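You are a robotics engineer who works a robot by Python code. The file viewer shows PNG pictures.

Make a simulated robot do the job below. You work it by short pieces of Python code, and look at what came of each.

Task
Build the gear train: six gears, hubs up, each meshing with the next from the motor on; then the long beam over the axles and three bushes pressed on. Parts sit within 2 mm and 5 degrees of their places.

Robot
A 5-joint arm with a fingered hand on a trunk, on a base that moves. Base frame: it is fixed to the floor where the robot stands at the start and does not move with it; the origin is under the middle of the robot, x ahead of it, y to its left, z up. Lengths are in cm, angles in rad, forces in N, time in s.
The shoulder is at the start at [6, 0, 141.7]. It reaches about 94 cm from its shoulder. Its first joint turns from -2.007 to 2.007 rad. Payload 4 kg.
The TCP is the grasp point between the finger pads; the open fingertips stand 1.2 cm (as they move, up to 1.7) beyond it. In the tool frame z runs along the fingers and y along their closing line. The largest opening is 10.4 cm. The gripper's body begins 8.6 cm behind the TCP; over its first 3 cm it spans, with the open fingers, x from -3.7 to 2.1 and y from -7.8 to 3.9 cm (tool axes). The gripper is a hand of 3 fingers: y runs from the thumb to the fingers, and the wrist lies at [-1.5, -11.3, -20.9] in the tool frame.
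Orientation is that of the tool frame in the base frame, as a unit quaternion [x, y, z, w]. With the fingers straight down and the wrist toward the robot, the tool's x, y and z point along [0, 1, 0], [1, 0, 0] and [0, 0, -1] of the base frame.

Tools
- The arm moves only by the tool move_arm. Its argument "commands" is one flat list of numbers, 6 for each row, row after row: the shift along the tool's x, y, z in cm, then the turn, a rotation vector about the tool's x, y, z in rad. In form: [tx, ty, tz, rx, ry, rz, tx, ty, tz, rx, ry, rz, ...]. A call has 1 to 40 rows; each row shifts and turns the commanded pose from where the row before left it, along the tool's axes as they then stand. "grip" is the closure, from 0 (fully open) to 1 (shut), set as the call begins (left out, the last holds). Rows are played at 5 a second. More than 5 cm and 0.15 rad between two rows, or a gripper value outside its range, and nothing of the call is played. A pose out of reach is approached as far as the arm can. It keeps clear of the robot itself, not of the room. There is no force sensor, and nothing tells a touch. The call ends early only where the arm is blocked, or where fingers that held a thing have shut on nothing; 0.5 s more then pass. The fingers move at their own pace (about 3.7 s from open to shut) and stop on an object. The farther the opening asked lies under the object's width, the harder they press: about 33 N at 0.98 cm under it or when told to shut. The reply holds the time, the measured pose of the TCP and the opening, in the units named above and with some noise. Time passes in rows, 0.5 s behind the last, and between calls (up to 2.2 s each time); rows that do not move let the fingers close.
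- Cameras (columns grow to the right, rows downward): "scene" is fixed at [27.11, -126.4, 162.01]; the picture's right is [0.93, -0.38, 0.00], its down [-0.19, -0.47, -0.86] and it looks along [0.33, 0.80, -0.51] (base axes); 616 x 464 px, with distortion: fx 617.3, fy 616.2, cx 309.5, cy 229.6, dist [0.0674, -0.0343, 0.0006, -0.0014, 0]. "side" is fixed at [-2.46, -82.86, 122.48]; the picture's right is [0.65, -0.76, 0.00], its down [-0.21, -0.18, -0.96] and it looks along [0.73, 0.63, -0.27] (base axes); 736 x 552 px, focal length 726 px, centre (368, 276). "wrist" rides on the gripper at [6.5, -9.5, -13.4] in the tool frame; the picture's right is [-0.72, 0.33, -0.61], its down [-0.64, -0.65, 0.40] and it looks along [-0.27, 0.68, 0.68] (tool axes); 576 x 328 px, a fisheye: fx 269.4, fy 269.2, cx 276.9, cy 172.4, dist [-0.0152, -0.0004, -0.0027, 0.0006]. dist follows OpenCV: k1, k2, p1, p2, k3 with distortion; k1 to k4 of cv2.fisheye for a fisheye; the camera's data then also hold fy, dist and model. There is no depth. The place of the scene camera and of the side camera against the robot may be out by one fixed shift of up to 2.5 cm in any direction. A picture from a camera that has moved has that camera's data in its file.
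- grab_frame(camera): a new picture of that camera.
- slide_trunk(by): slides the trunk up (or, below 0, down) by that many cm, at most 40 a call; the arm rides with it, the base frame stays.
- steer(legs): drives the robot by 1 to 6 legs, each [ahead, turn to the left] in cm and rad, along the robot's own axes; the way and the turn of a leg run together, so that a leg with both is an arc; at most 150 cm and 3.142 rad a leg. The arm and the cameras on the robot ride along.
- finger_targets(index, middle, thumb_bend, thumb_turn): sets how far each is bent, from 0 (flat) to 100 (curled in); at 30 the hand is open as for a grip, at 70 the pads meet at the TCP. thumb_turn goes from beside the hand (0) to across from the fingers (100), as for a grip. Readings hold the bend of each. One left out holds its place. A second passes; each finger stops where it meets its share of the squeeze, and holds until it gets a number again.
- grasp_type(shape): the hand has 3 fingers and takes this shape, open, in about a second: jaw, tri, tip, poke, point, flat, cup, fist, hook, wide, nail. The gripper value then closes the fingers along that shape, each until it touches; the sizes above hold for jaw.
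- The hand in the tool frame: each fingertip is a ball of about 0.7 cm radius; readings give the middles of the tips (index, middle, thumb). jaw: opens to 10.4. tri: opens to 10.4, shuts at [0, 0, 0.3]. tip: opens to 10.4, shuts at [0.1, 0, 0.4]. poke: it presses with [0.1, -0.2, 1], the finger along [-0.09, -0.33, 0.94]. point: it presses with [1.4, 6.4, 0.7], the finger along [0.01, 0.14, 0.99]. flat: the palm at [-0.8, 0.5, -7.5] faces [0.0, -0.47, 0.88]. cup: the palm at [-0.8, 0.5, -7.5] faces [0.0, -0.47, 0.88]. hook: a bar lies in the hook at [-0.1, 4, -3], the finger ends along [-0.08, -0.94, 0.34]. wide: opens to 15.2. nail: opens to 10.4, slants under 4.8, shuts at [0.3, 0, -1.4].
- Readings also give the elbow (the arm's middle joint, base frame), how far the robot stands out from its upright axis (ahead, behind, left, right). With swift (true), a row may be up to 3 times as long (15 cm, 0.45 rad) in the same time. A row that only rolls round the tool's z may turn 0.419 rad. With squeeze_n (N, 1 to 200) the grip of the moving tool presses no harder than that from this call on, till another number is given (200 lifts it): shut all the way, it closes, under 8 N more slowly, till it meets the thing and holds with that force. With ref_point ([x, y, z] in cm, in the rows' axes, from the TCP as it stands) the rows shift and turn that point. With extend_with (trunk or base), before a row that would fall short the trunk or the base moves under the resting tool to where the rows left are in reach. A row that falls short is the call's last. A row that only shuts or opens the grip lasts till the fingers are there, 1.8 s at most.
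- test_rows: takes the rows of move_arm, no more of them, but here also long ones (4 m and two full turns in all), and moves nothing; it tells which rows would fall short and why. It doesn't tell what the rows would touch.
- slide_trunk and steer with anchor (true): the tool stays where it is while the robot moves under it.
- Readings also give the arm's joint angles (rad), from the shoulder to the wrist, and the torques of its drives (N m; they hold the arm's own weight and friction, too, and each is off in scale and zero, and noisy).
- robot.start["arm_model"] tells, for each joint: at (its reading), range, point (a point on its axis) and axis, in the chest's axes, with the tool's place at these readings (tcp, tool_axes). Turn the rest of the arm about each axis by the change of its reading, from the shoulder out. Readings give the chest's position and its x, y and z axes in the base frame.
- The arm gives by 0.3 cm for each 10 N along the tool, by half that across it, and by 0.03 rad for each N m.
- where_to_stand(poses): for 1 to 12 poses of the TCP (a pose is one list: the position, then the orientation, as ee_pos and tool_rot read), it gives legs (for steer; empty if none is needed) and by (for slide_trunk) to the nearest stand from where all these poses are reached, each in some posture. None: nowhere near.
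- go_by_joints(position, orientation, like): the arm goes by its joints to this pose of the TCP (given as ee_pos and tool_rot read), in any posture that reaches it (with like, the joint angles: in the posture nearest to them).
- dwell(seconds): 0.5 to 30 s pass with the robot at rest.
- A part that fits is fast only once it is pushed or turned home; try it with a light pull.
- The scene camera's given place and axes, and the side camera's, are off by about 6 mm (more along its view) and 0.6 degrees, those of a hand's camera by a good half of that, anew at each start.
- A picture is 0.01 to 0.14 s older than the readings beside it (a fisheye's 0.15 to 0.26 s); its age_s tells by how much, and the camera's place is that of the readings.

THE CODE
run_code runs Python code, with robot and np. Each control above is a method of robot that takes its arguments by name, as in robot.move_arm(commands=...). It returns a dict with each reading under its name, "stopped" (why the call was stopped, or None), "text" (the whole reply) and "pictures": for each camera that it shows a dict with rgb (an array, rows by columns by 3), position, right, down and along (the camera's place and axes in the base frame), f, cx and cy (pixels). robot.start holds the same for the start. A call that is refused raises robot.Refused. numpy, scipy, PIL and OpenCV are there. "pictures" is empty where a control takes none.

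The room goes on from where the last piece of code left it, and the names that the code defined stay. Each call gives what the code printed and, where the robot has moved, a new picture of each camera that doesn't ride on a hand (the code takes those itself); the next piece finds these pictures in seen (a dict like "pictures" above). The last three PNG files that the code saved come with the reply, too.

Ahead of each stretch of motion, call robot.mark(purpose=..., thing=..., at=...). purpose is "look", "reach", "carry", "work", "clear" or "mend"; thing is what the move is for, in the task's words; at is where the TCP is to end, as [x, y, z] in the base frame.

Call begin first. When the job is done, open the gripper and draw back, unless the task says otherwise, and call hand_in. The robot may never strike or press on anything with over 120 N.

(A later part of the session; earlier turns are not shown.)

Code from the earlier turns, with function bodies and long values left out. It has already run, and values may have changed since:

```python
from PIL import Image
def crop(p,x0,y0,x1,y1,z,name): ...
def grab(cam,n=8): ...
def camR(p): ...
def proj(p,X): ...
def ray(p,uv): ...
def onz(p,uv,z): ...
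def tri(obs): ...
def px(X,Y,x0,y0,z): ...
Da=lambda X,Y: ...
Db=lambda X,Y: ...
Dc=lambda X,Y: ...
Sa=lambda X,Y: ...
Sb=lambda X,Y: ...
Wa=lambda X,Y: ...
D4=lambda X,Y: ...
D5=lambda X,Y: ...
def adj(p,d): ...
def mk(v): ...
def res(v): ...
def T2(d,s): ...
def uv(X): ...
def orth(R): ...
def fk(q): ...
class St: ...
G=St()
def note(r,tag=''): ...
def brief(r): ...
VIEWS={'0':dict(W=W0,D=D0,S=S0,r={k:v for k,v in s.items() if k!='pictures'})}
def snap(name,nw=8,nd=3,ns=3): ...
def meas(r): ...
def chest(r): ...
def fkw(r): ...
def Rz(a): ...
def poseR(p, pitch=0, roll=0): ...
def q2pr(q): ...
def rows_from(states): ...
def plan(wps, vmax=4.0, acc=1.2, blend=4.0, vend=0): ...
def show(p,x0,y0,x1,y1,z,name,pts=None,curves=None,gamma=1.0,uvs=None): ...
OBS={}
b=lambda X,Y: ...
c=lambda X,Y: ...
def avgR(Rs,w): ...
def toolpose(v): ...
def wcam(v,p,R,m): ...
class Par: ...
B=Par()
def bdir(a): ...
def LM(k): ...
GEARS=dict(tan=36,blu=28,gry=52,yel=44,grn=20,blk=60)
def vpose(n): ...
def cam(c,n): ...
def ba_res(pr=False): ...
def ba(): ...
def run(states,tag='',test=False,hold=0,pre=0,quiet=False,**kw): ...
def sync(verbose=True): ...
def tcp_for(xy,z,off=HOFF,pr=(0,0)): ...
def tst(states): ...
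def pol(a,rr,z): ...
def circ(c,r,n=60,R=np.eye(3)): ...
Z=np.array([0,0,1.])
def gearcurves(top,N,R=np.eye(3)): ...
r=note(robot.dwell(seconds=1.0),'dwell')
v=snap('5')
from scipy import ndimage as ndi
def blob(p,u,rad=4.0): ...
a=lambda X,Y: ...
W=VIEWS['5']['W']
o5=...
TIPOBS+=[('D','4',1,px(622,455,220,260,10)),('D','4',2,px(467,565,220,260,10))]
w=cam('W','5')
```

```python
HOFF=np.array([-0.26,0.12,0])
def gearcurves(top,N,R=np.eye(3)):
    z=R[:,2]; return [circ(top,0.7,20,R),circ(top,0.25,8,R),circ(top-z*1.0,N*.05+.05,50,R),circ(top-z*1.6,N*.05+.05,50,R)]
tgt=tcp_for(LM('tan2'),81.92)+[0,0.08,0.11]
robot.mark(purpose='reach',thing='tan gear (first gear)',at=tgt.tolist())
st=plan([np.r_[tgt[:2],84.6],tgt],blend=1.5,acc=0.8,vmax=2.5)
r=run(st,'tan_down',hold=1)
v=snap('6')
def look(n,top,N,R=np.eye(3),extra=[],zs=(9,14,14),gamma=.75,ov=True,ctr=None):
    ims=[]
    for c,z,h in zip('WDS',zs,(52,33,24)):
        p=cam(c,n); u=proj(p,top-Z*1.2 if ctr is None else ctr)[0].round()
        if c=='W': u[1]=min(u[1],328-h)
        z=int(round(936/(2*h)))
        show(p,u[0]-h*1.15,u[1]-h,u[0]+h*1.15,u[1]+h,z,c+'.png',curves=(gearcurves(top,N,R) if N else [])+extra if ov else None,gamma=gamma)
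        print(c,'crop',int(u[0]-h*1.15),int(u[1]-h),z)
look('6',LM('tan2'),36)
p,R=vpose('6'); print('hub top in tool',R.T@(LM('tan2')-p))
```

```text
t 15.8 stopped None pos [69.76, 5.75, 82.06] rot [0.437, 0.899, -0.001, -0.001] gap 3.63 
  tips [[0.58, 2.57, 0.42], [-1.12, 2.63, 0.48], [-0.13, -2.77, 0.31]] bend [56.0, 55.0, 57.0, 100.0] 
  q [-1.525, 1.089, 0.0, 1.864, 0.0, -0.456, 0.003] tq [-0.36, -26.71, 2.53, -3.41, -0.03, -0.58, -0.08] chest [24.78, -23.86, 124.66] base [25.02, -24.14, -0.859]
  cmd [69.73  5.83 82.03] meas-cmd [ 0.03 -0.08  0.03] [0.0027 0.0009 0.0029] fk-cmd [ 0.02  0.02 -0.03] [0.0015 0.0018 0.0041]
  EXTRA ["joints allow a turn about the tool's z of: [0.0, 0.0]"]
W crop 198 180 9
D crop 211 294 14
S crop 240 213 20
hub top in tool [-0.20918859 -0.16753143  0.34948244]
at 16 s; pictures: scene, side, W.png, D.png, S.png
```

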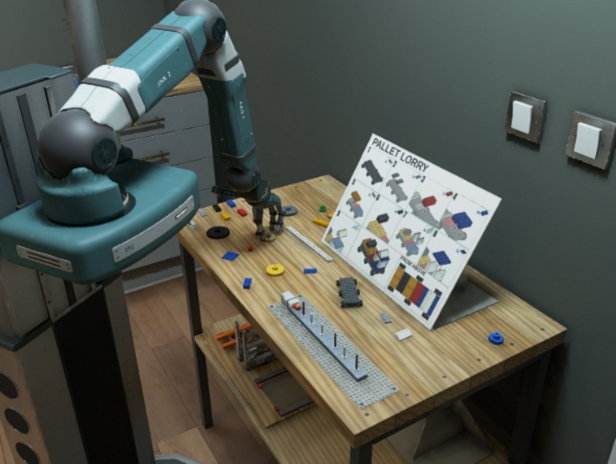

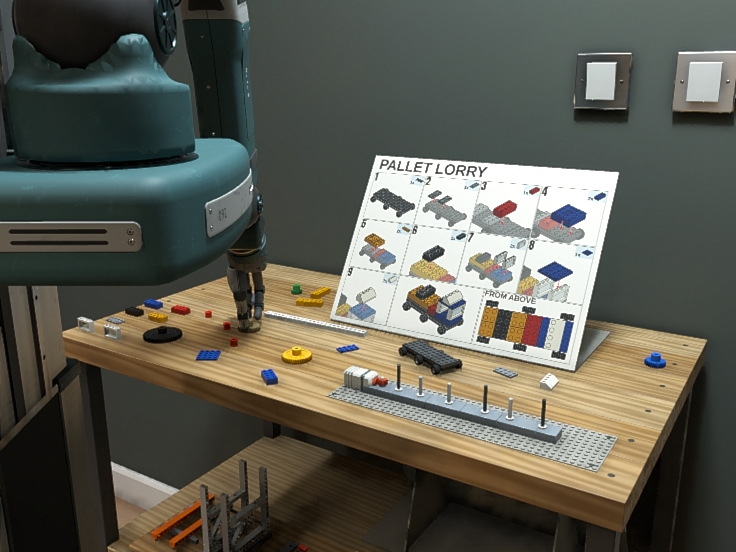

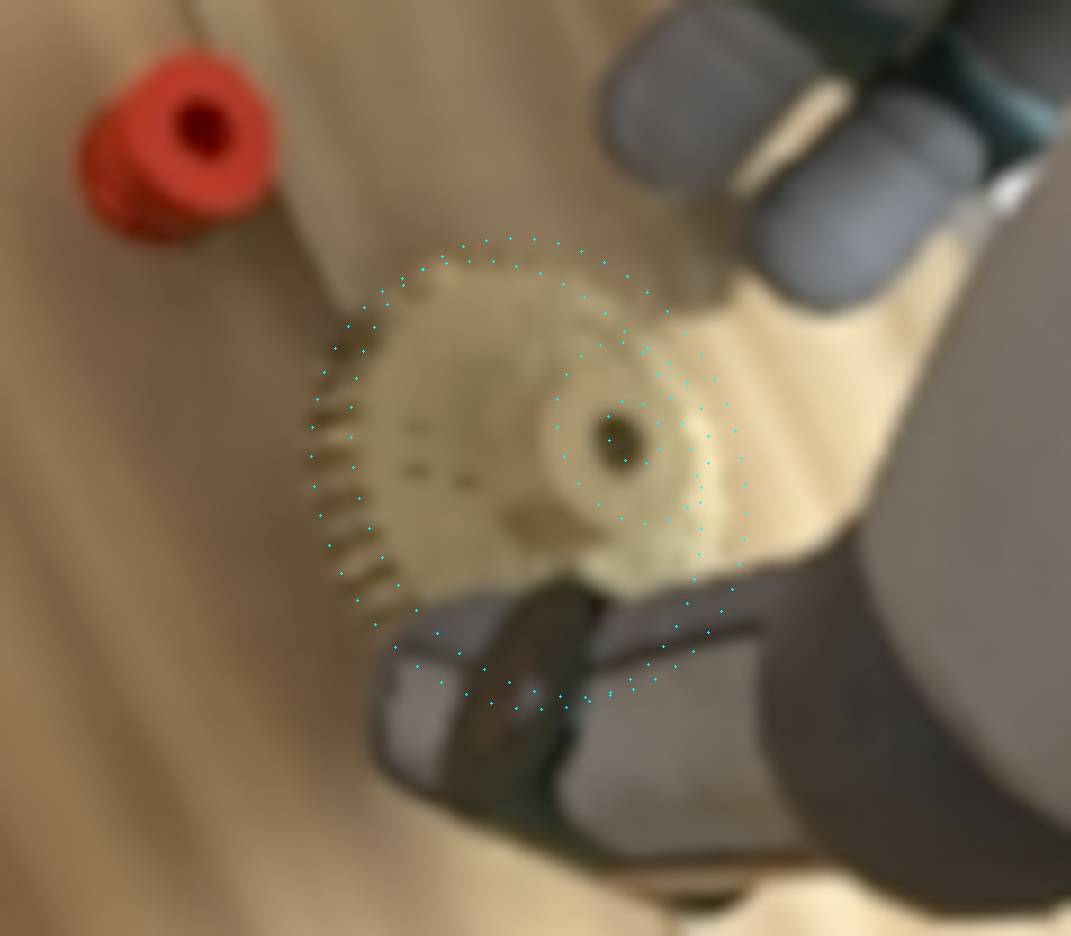

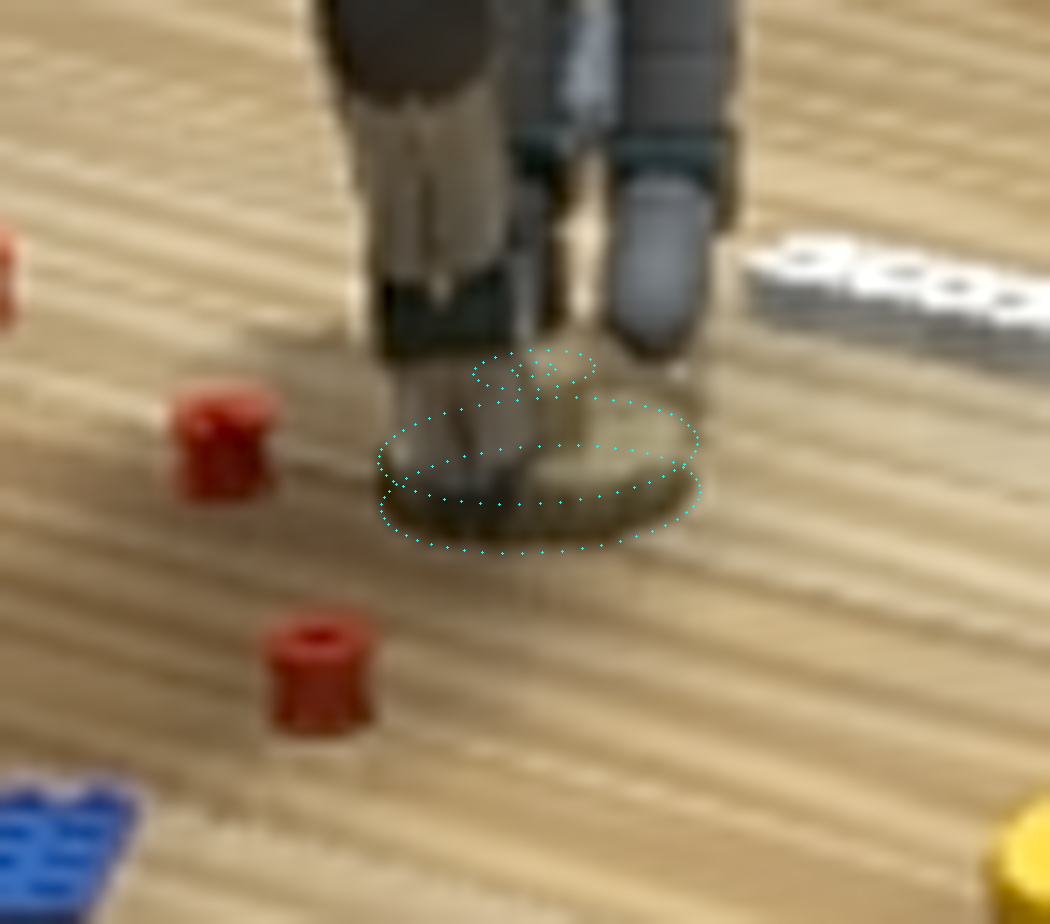

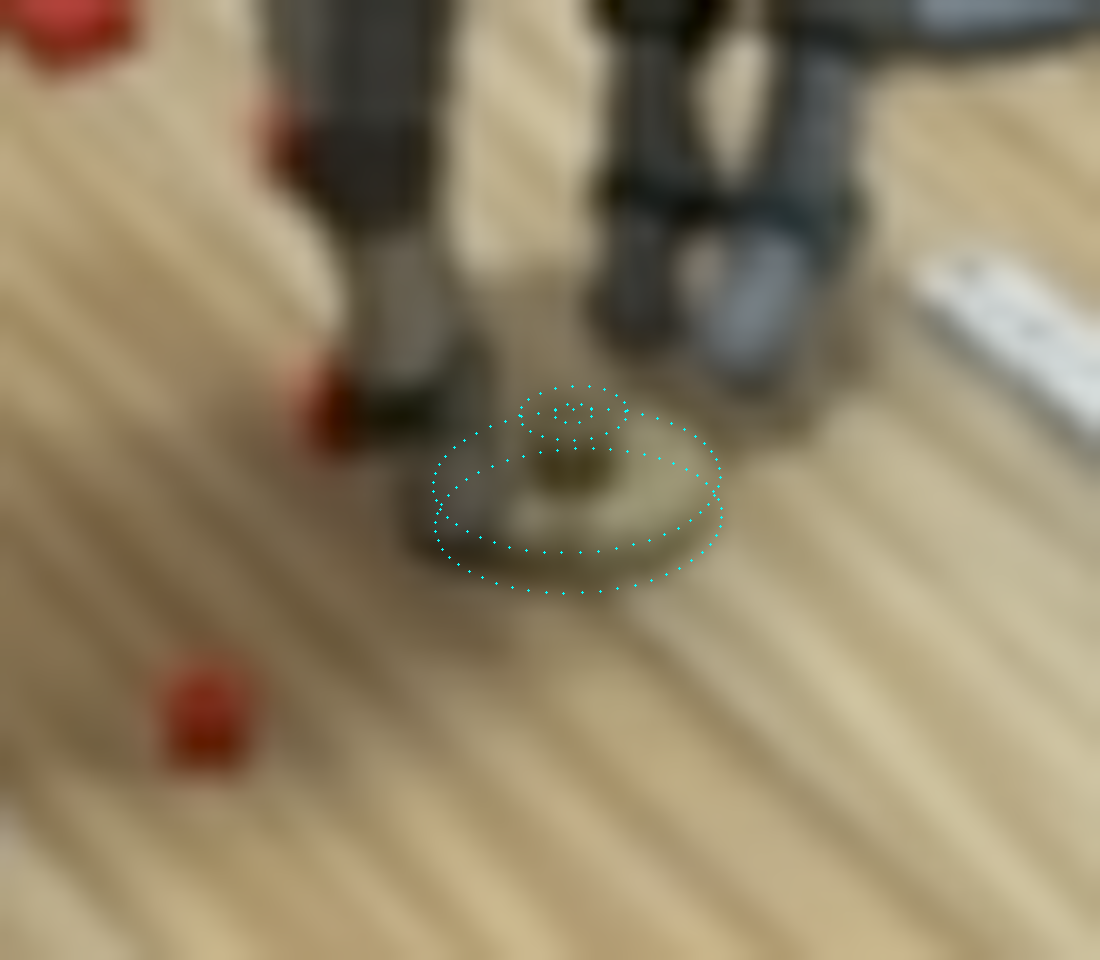

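```python
def autoobs(n,names,shift=(0,0),maxd=3.5):
    w=cam('W',n); o=OBS.setdefault(('W',n),{})
    for k in names:
        X=LM(k); u=proj(w,X)[0]+shift
        if not(6<u[0]<570 and 6<u[1]<322): continue
        rad=(0.36 if k[0]=='h' else 0.42)*269/np.linalg.norm(X-w['position'])
        b=blob(w,u,rad); print(k,(b-u).round(1),end='; ')
        if np.linalg.norm(b-u)<maxd: o[k]=b
    print()
def ba(keys=('m','board','hts','gz','rz','beam','pz')):
    for n in set([n for c,n in OBS]+[t[1] for t in TIPOBS]): B.add('v'+n,np.zeros(6),[.045]*3+[.001]*3)
    o=B.solve(ba_res,loss='soft_l1',f_scale=2); print('cost',o.cost)
    for k in keys: print(k,B.v[k].round(4).tolist(),B.sd[k].round(3).tolist())
autoobs('6',['tan2','r1','r2','r3','blk'])
ba(('m','board','gz','rz','tan2','v6','v5'))
p,R=vpose('6'); print(p,'hub top in tool',R.T@(LM('tan2')-p))
_=ba_res(True)
```

```text
tan2 [-1.8  1.2]; r1 [-1.5 -0.1]; r2 [-1.6  1.2]; r3 [-1.4  2. ]; blk [0.2 3. ]; 
cost 67.6976105850147
m [-0.0283, -0.1339, -0.2016, 0.0048, -0.0017, -0.0009] [0.045, 0.051, 0.056, 0.001, 0.001, 0.001]
board [65.284, -29.3973, 81.4799, 0.1502] [0.053, 0.048, 0.055, 0.002]
gz [81.6888] [0.063]
rz [81.0853] [0.065]
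tan2 [69.7591, 5.5195] [0.061, 0.05]
v6 [0.0064, 0.016, 0.15, 0.0002, 0.0002, -0.0001] [0.034, 0.032, 0.049, 0.001, 0.001, 0.001]
v5 [0.0359, -0.0076, -0.0301, 0.0002, -0.0006, -0.0002] [0.033, 0.03, 0.038, 0.001, 0.001, 0.001]
[69.78800224  5.81878789 82.21639533] hub top in tool [-0.21896882 -0.20641986  0.52748057]
D 0 rms 0.18 {'t6': [0.1, 0.6], 'sg1': [-0.3, -0.6]}
S 0 rms 0.17 {}
W 0 rms 0.35 {'b2': [-0.6, 0.1], 'b3': [-0.9, -0.0], 't6': [0.9, -0.4], 'c1': [0.5, -0.3], 'grn': [0.1, -0.7]}
W 2 rms 0.25 {'t4': [0.6, -0.4], 'pin': [0.2, -0.5]}
W 3 rms 0.20 {'t1': [0.5, -0.3]}
W 5 rms 0.17 {}
D 5 rms 0.19 {}
W 6 rms 0.12 {}
tip W 3 0 [-0.5  0.1]
tip W 3 1 [-0.9  0.6]
tip D 3 0 [-0.4 -0.9]
tip D 3 1 [ 1.  -0.7]
tip D 3 2 [-0.4 -1. ]
tip D 0 2 [0.2 0.4]
tip D 1 2 [1.1 1.2]
tip D 1 1 [-1.  -0.8]
tip D 4 1 [0.1 0.3]
tip D 4 2 [ 0.8 -1.1]
at 16 s; pictures: none, as the robot has not moved
```

```python
for k in ['r1','r2','r3','blk']:
    u=OBS[('W','5')][k]; print(k,(blob(VIEWS['4']['W'],u,4.5)-u).round(2))
R=G.R; d=R@np.array([0.03,-0.27,0.2])
robot.mark(purpose='reach',thing='tan gear (first gear)',at=(G.p+d).tolist())
r=run([np.r_[G.p+d,0,0]],'tan_adj')
r=run([np.r_[G.p,0,0]],'tan_close',grip=1.0,squeeze_n=10,hold=2)
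v=snap('7')
look('7',LM('tan2'),36)
```

```text
r1 [-0.82 -0.42]
r2 [-0.54 -0.54]
r3 [-0.42 -0.37]
blk [-0.52 -0.25]
t 16.5 stopped None pos [69.51, 5.65, 81.86] rot [0.437, 0.899, -0.001, -0.001] gap 3.63 
  tips [[0.58, 2.57, 0.42], [-1.12, 2.63, 0.48], [-0.13, -2.77, 0.31]] bend [56.0, 55.0, 57.0, 100.0] 
  q [-1.525, 1.094, 0.0, 1.871, 0.0, -0.466, 0.003] tq [0.15, -25.6, 2.48, -3.24, -0.02, -0.57, -0.19] chest [24.77, -23.86, 124.66] base [25.02, -24.13, -0.859]
  cmd [69.5   5.69 81.83] meas-cmd [ 0.01 -0.04  0.03] [0.0027 0.0009 0.0035] fk-cmd [-0.07 -0.07 -0.13] [0.0034 0.0018 0.0046]
  EXTRA ["joints allow a turn about the tool's z of: [0.0, 0.0]"]
t 18.0 stopped None pos [69.47, 5.69, 81.93] rot [0.437, 0.899, -0.001, -0.001] gap 1.82 
  tips [[0.61, 1.59, 0.46], [-1.13, 1.88, 0.42], [-0.11, -1.58, 0.27]] bend [63.0, 61.0, 64.0, 100.0] 
  q [-1.525, 1.091, 0.0, 1.871, 0.0, -0.466, 0.003] tq [-0.33, -23.63, 2.5, -3.23, -0.08, -0.17, -0.14] chest [24.75, -23.87, 124.66] base [25.02, -24.13, -0.859]
  cmd [69.5   5.69 81.83] meas-cmd [-0.03 -0.    0.1 ] [0.0027 0.0009 0.0035] fk-cmd [ 0.02 -0.    0.04] [0.0003 0.0018 0.0047]
  EXTRA ["joints allow a turn about the tool's z of: [0.0, 0.0]"]
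W crop 201 177 9
D crop 211 294 14
S crop 240 213 20
at 18 s; pictures: scene, side, W.png, D.png, S.png
```

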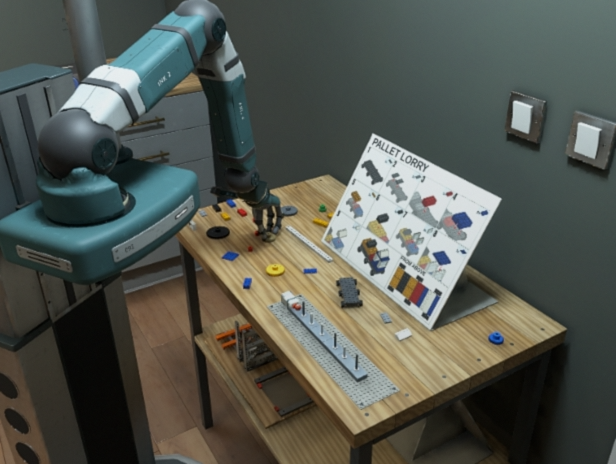

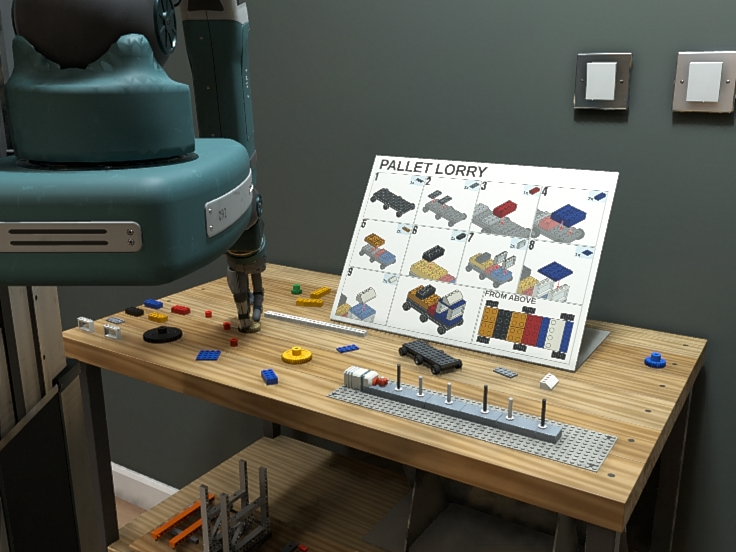

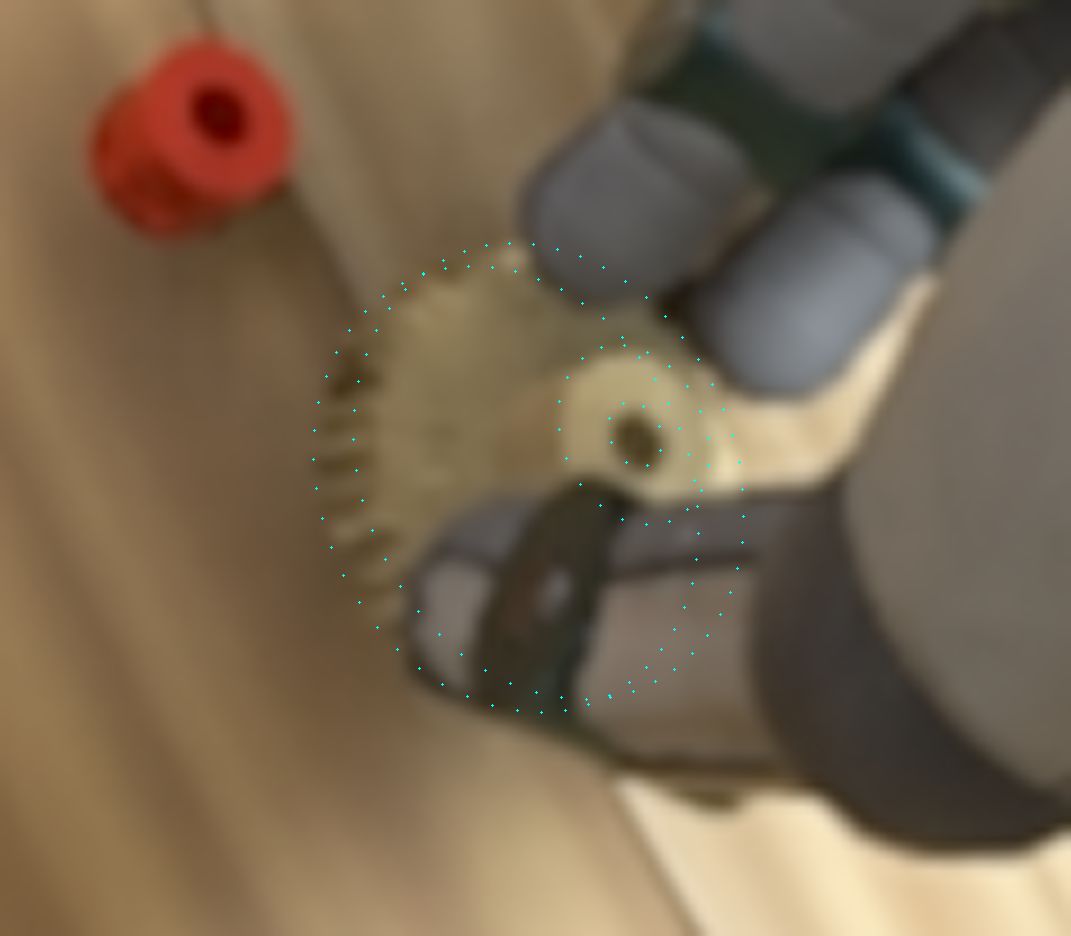

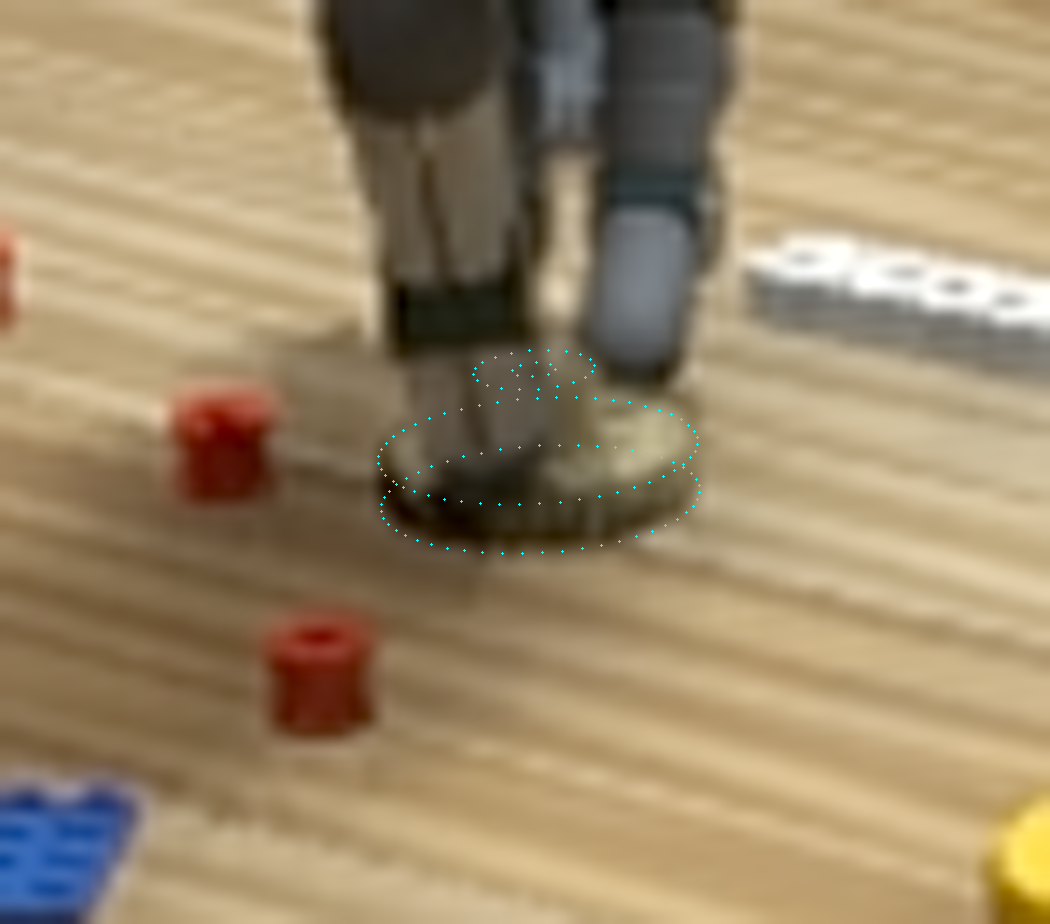

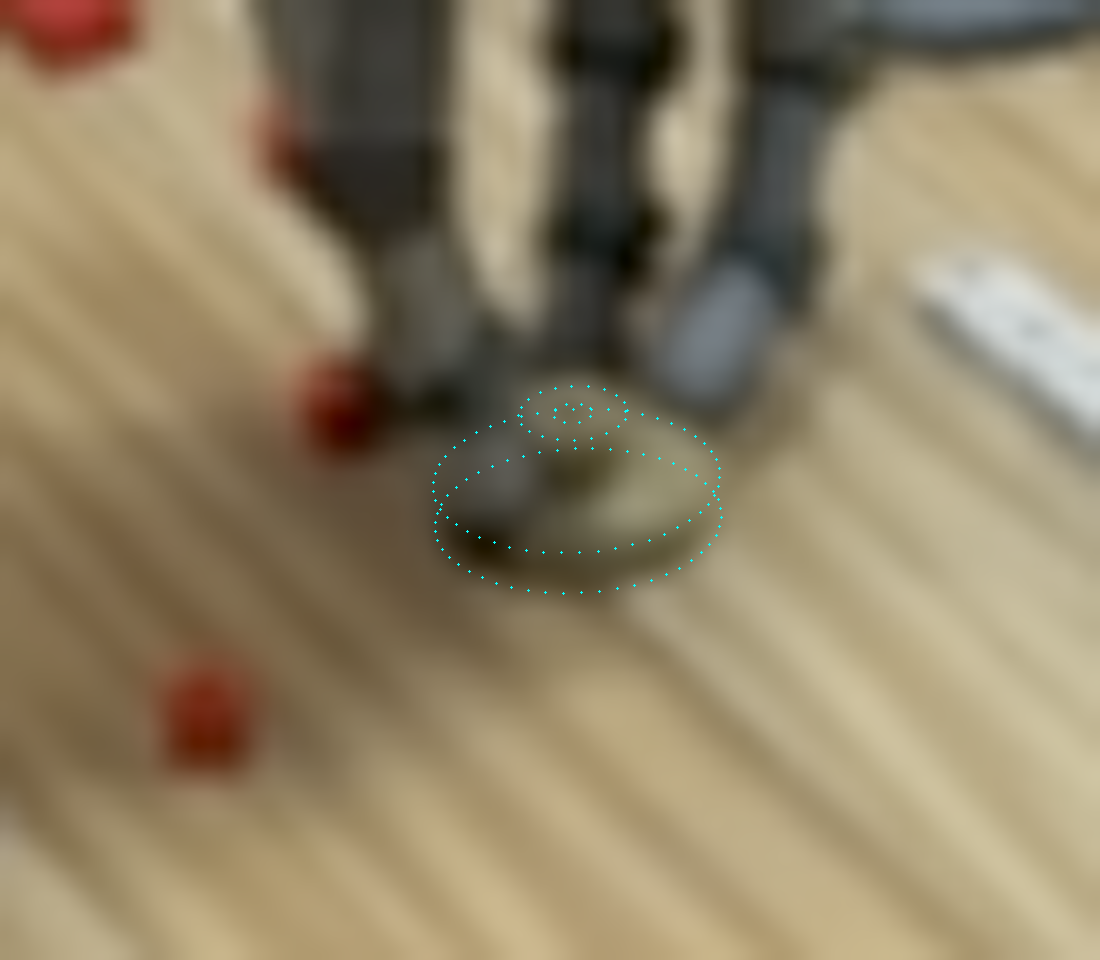

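```python
r=run([np.r_[G.p+[0,0,0.15],0,0]],'tan_close2',grip=1.0,squeeze_n=10,hold=4)
v=snap('8')
look('8',LM('tan2'),36)
```

```text
t 19.5 stopped None pos [69.49, 5.7, 81.98] rot [0.437, 0.899, -0.001, -0.001] gap 1.44 
  tips [[0.57, 1.11, 0.36], [-1.06, 1.75, 0.33], [-0.06, -1.04, 0.2]] bend [68.0, 63.0, 66.0, 100.0] 
  q [-1.525, 1.091, 0.0, 1.873, 0.0, -0.466, 0.003] tq [-0.38, -25.26, 2.53, -3.16, -0.05, -0.19, -0.1] chest [24.76, -23.88, 124.66] base [25.02, -24.13, -0.859]
  cmd [69.5   5.69 81.98] meas-cmd [-0.01  0.01  0.  ] [0.0027 0.0009 0.0035] fk-cmd [-0.06 -0.08 -0.15] [0.0023 0.0018 0.0047]
  EXTRA ["joints allow a turn about the tool's z of: [0.0, 0.0]"]
W crop 201 177 9
D crop 211 294 14
S crop 240 213 20
at 19 s; pictures: scene, side, W.png, D.png, S.png
```

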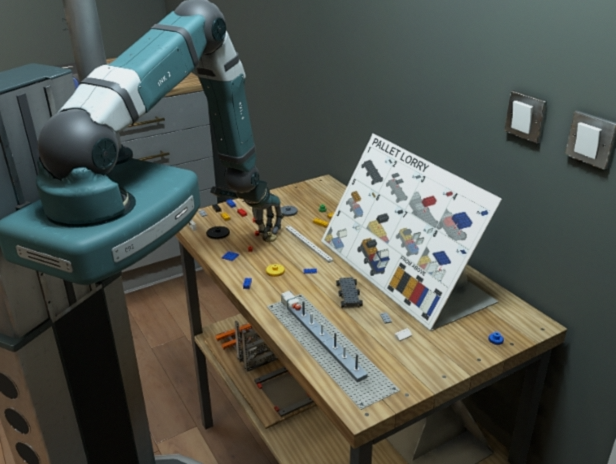

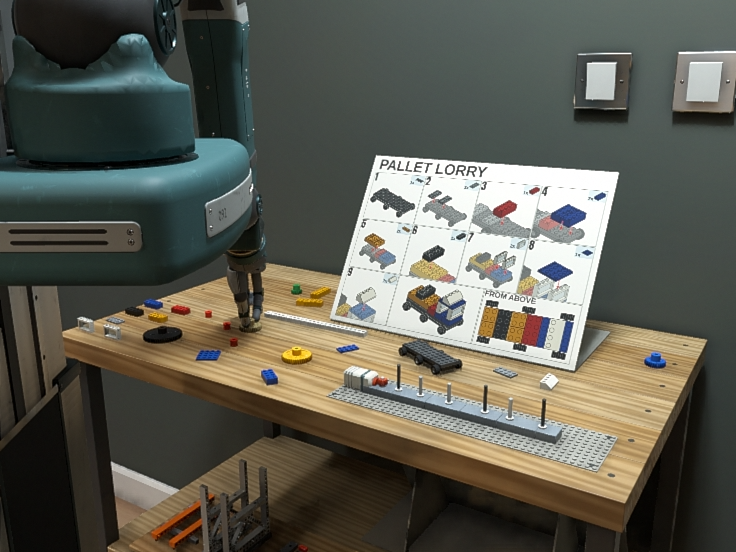

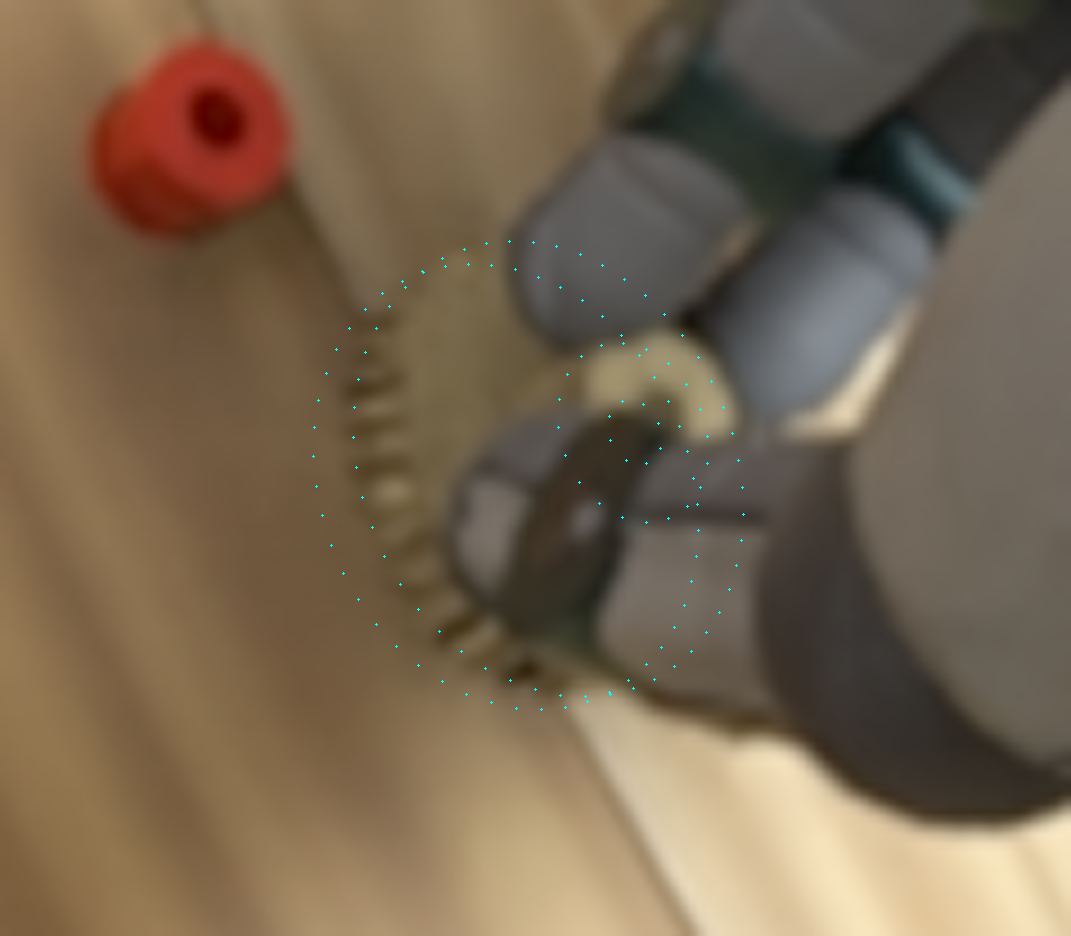

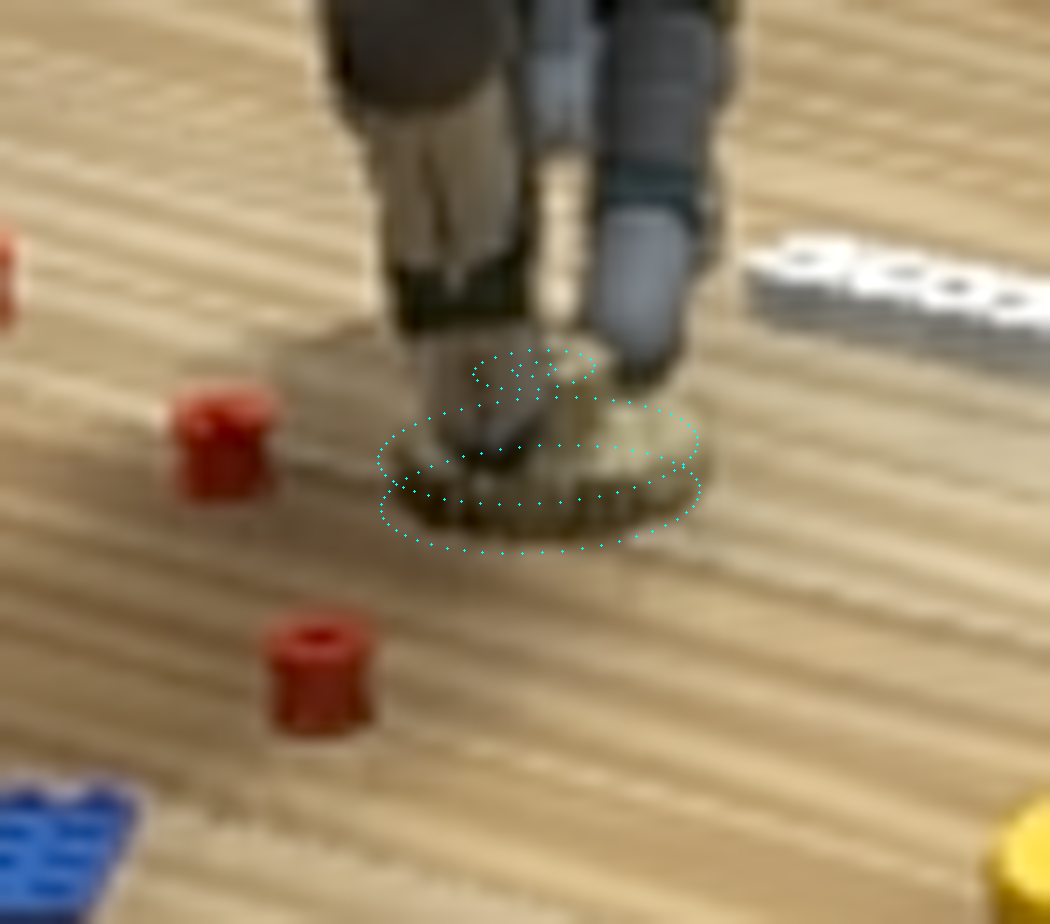

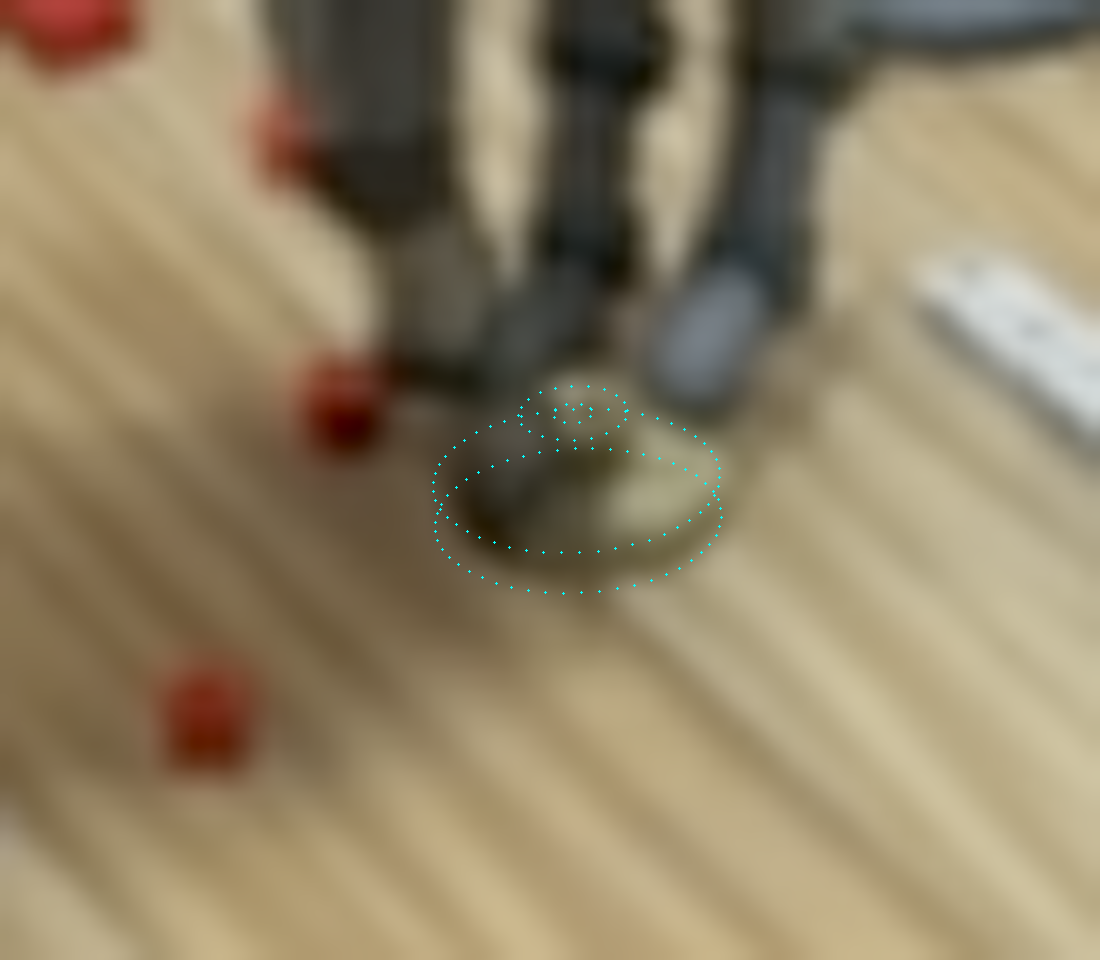

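```python
robot.mark(purpose='carry',thing='tan gear (first gear)',at=(LM('b1')+[0,0,1.9]).tolist())
r=run([np.r_[G.p+[0,0,h],0,0] for h in (0.3,0.8,1.3)],'tan_lift',hold=2)
v=snap('9')
p,R=vpose('9'); top=p+R@[-0.6,0.4,0.25]
look('9',top,36,ov=False)
```

```text
t 21.0 stopped None pos [69.56, 5.53, 83.08] rot [0.437, 0.899, -0.001, -0.001] gap 1.09 
  tips [[0.63, 0.84, 0.29], [-1.01, 1.48, 0.25], [0.13, -0.66, 0.22]] bend [70.0, 65.0, 66.0, 100.0] 
  q [-1.525, 1.054, 0.0, 1.894, 0.0, -0.45, 0.003] tq [-0.32, -25.65, 2.43, -3.99, -0.02, -0.5, -0.11] chest [24.77, -23.86, 124.66] base [25.02, -24.13, -0.859]
  cmd [69.5   5.69 83.28] meas-cmd [ 0.06 -0.16 -0.2 ] [0.0027 0.0009 0.0035] fk-cmd [-0.   -0.02 -0.13] [0.0025 0.0018 0.0046]
  EXTRA ["joints allow a turn about the tool's z of: [0.0, 0.0]"]
W crop 206 176 9
D crop 213 286 14
S crop 242 209 20
at 21 s; pictures: scene, side, W.png, D.png, S.png
```

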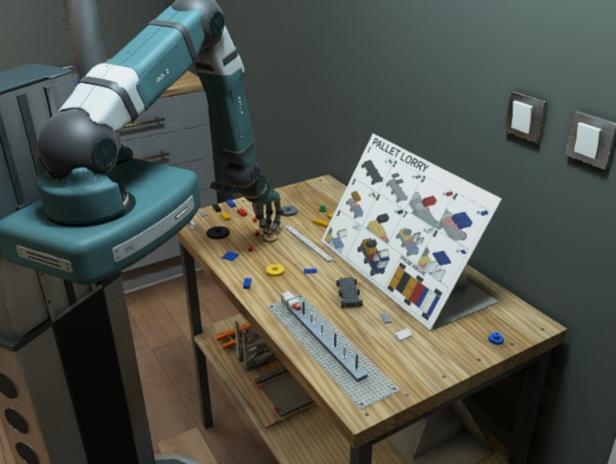

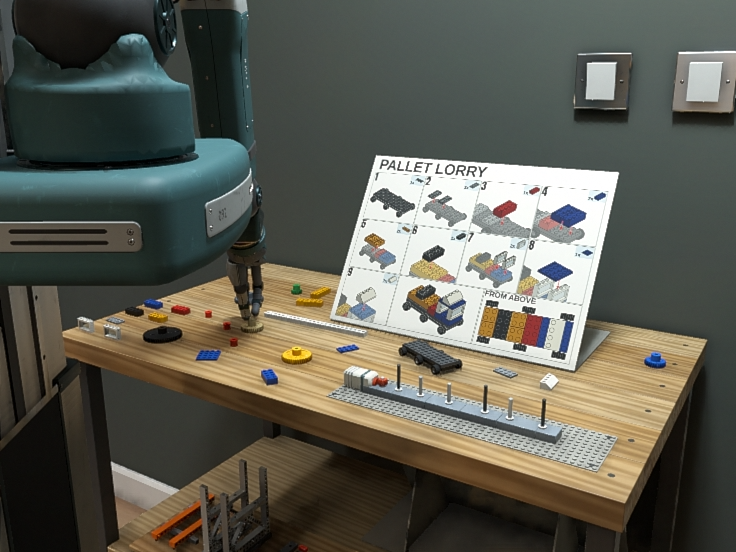

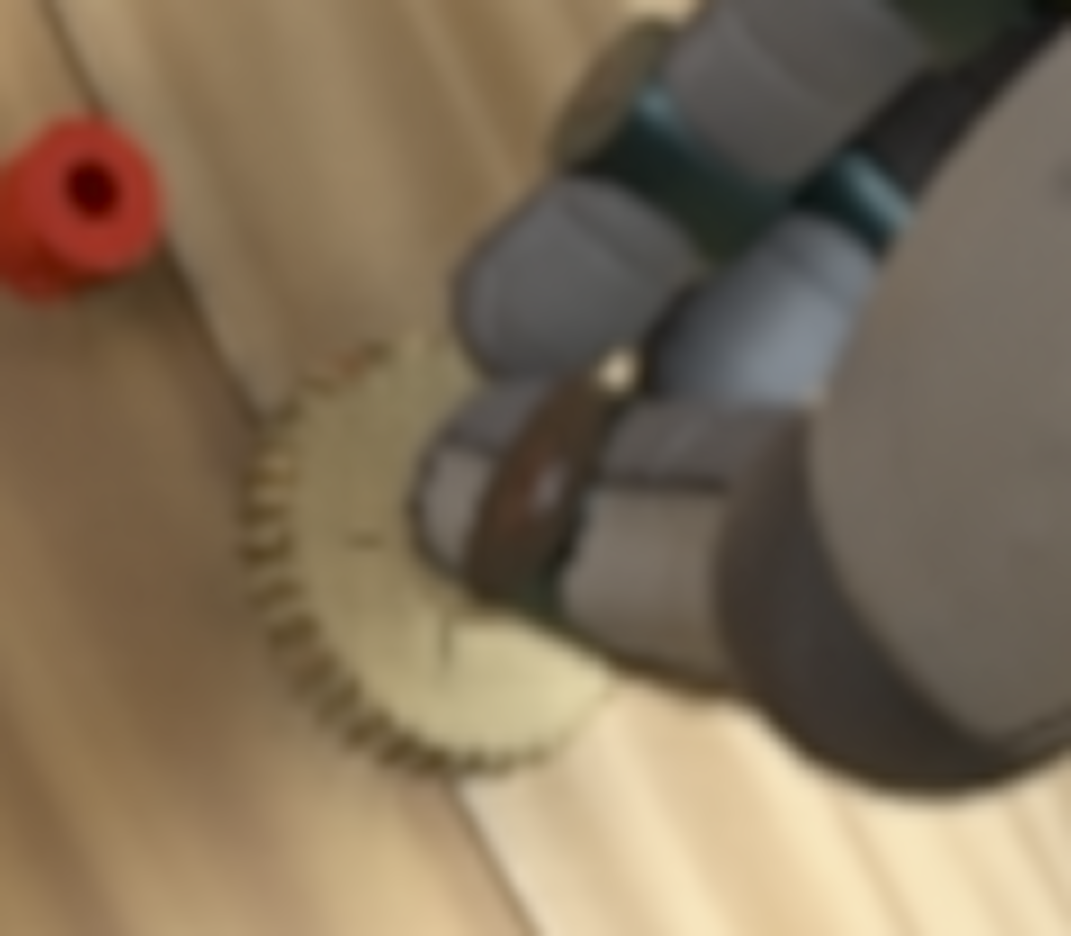

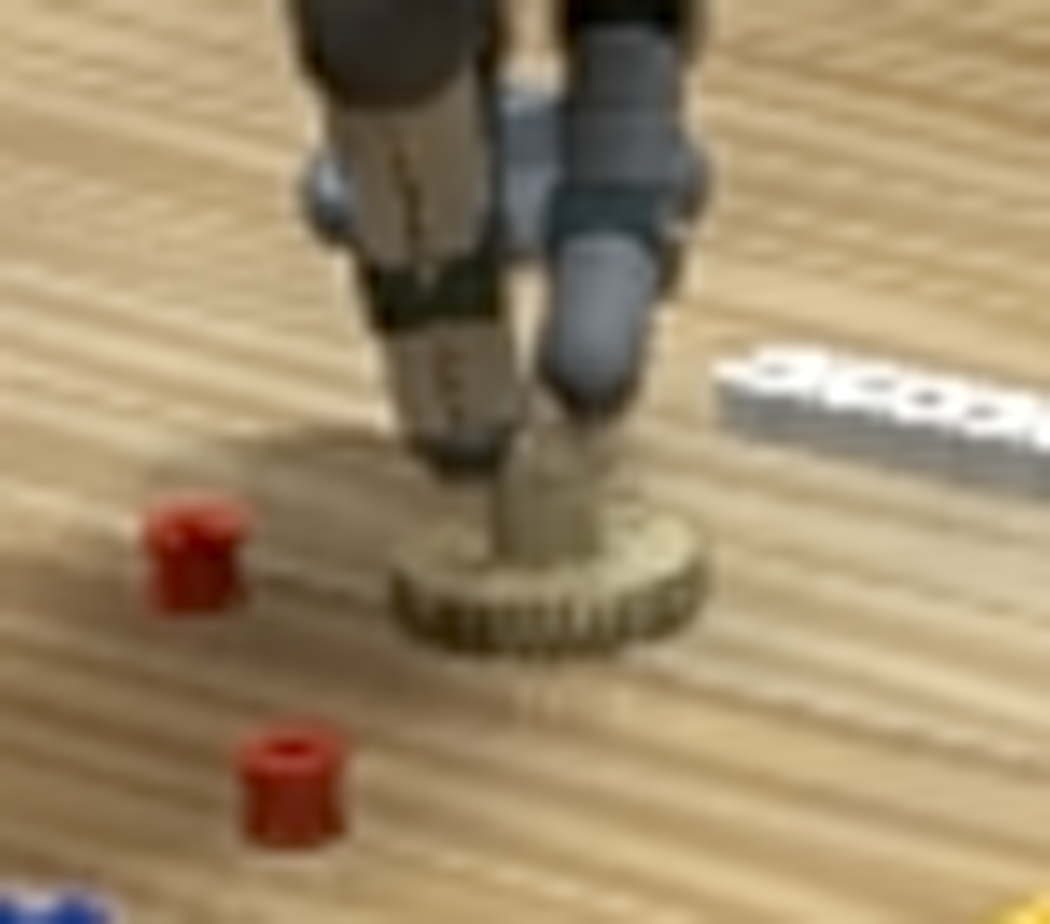

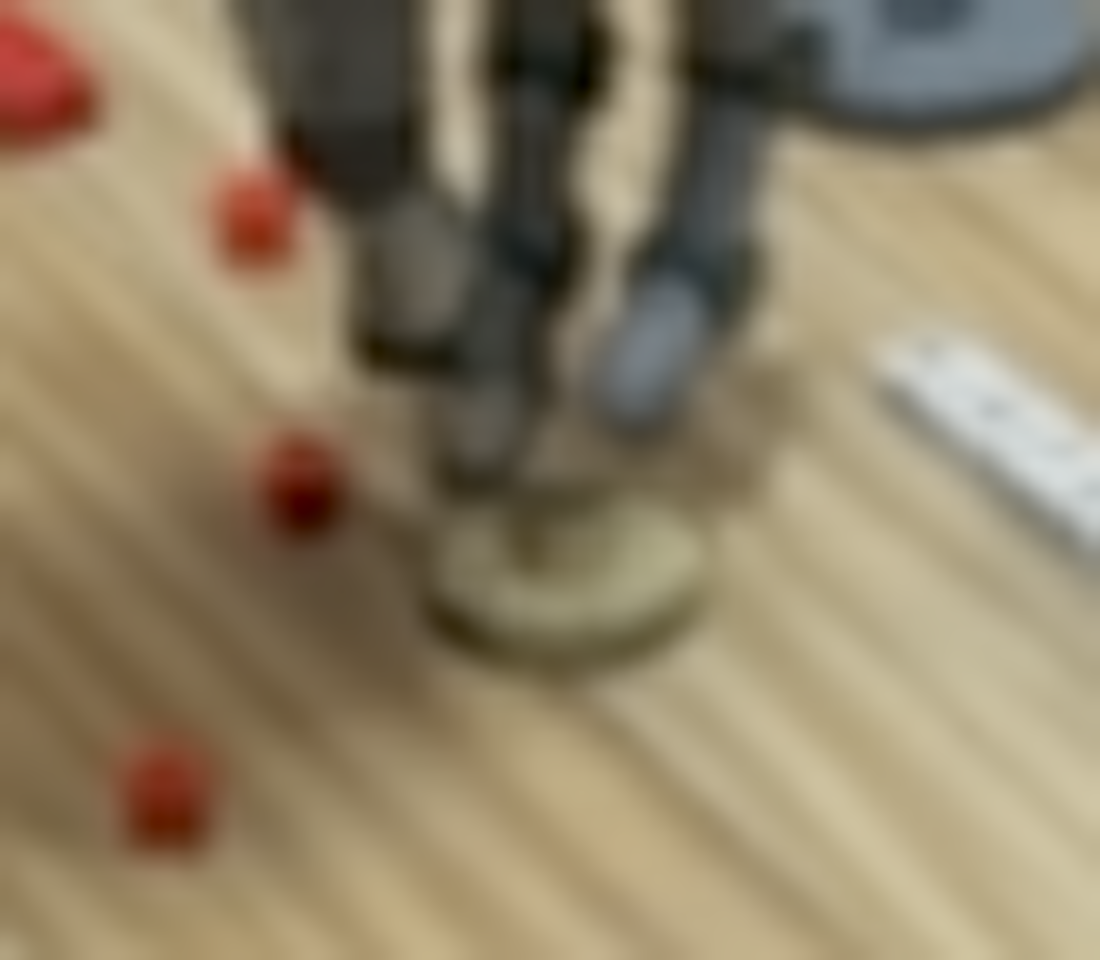

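```python
def ballcurves(n,c,rs=(.72,.72,.78)):
    p,R=vpose(n); q=cam(c,n); out=[]
    for t,rr in zip(VIEWS[n]['r']['fingertips'],rs):
        X=p+R@t; d=X-q['position']; d/=np.linalg.norm(d); e=np.cross(d,Z); e/=np.linalg.norm(e)
        out.append(circ(X,rr,24,np.array([e,np.cross(d,e),d]).T))
    return out
for n in '789': autoobs(n,['r1','r2','r3','blk'])
ba(('m','gz','v7','v8','v9'))
ims=[]
for n,top in (('7',[-0.27,0.08]),('8',[-0.42,0.4]),('9',[-0.42,0.4])):
    p,R=vpose(n); X=p+R@np.r_[top,0]; X[2]=B.v['gz'][0]; print(n,p)
    a=show(cam('W',n),220,175,320,275,6,None,curves=ballcurves(n,'W')+gearcurves(X,36),gamma=.7)
    b=show(cam('D',n),225,295,275,345,12,None,curves=ballcurves(n,'D')+gearcurves(X,36),gamma=.7)
    ims.append(np.vstack([a,b]))
Image.fromarray(np.hstack(ims)).save('a.png')
show(cam('D','3'),345,325,435,400,14,'b.png',curves=ballcurves('3','D'),gamma=.55)
show(cam('D','1'),330,400,530,490,7,'c.png',curves=ballcurves('1','D'),gamma=.55)
```

```text
r1 [-0.2  0.6]; r2 [-0.2 -0.5]; r3 [-0.4 -0.7]; blk [-1.3 -0.9]; 
r1 [-0.4  1.4]; r2 [-0.4  0.2]; r3 [-0.7 -0.4]; blk [-1.9 -0.5]; 
r1 [-0.6  2.4]; r2 [-0.9  1.4]; r3 [-1.   0.8]; blk [-1.9  1.5]; 
cost 74.7209957398411
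m [-0.0485, -0.1274, -0.1846, 0.0045, -0.0014, -0.0013] [0.044, 0.05, 0.055, 0.001, 0.001, 0.001]
gz [81.7081] [0.061]
v7 [0.009, -0.028, -0.035, -0.0, -0.0001, -0.0001] [0.026, 0.025, 0.031, 0.001, 0.001, 0.001]
v8 [0.0425, 0.0043, -0.038, -0.0001, -0.0002, -0.0001] [0.026, 0.024, 0.032, 0.001, 0.001, 0.001]
v9 [0.0601, 0.0726, 0.0226, 0.0002, 0.0, -0.0005] [0.027, 0.026, 0.032, 0.001, 0.001, 0.001]
7 [69.51087479  5.65915556 81.897881  ]
8 [69.5286653   5.67265157 81.91071458]
9 [69.58168255  5.69745875 83.16749342]
at 21 s; pictures: a.png, b.png, c.png
```

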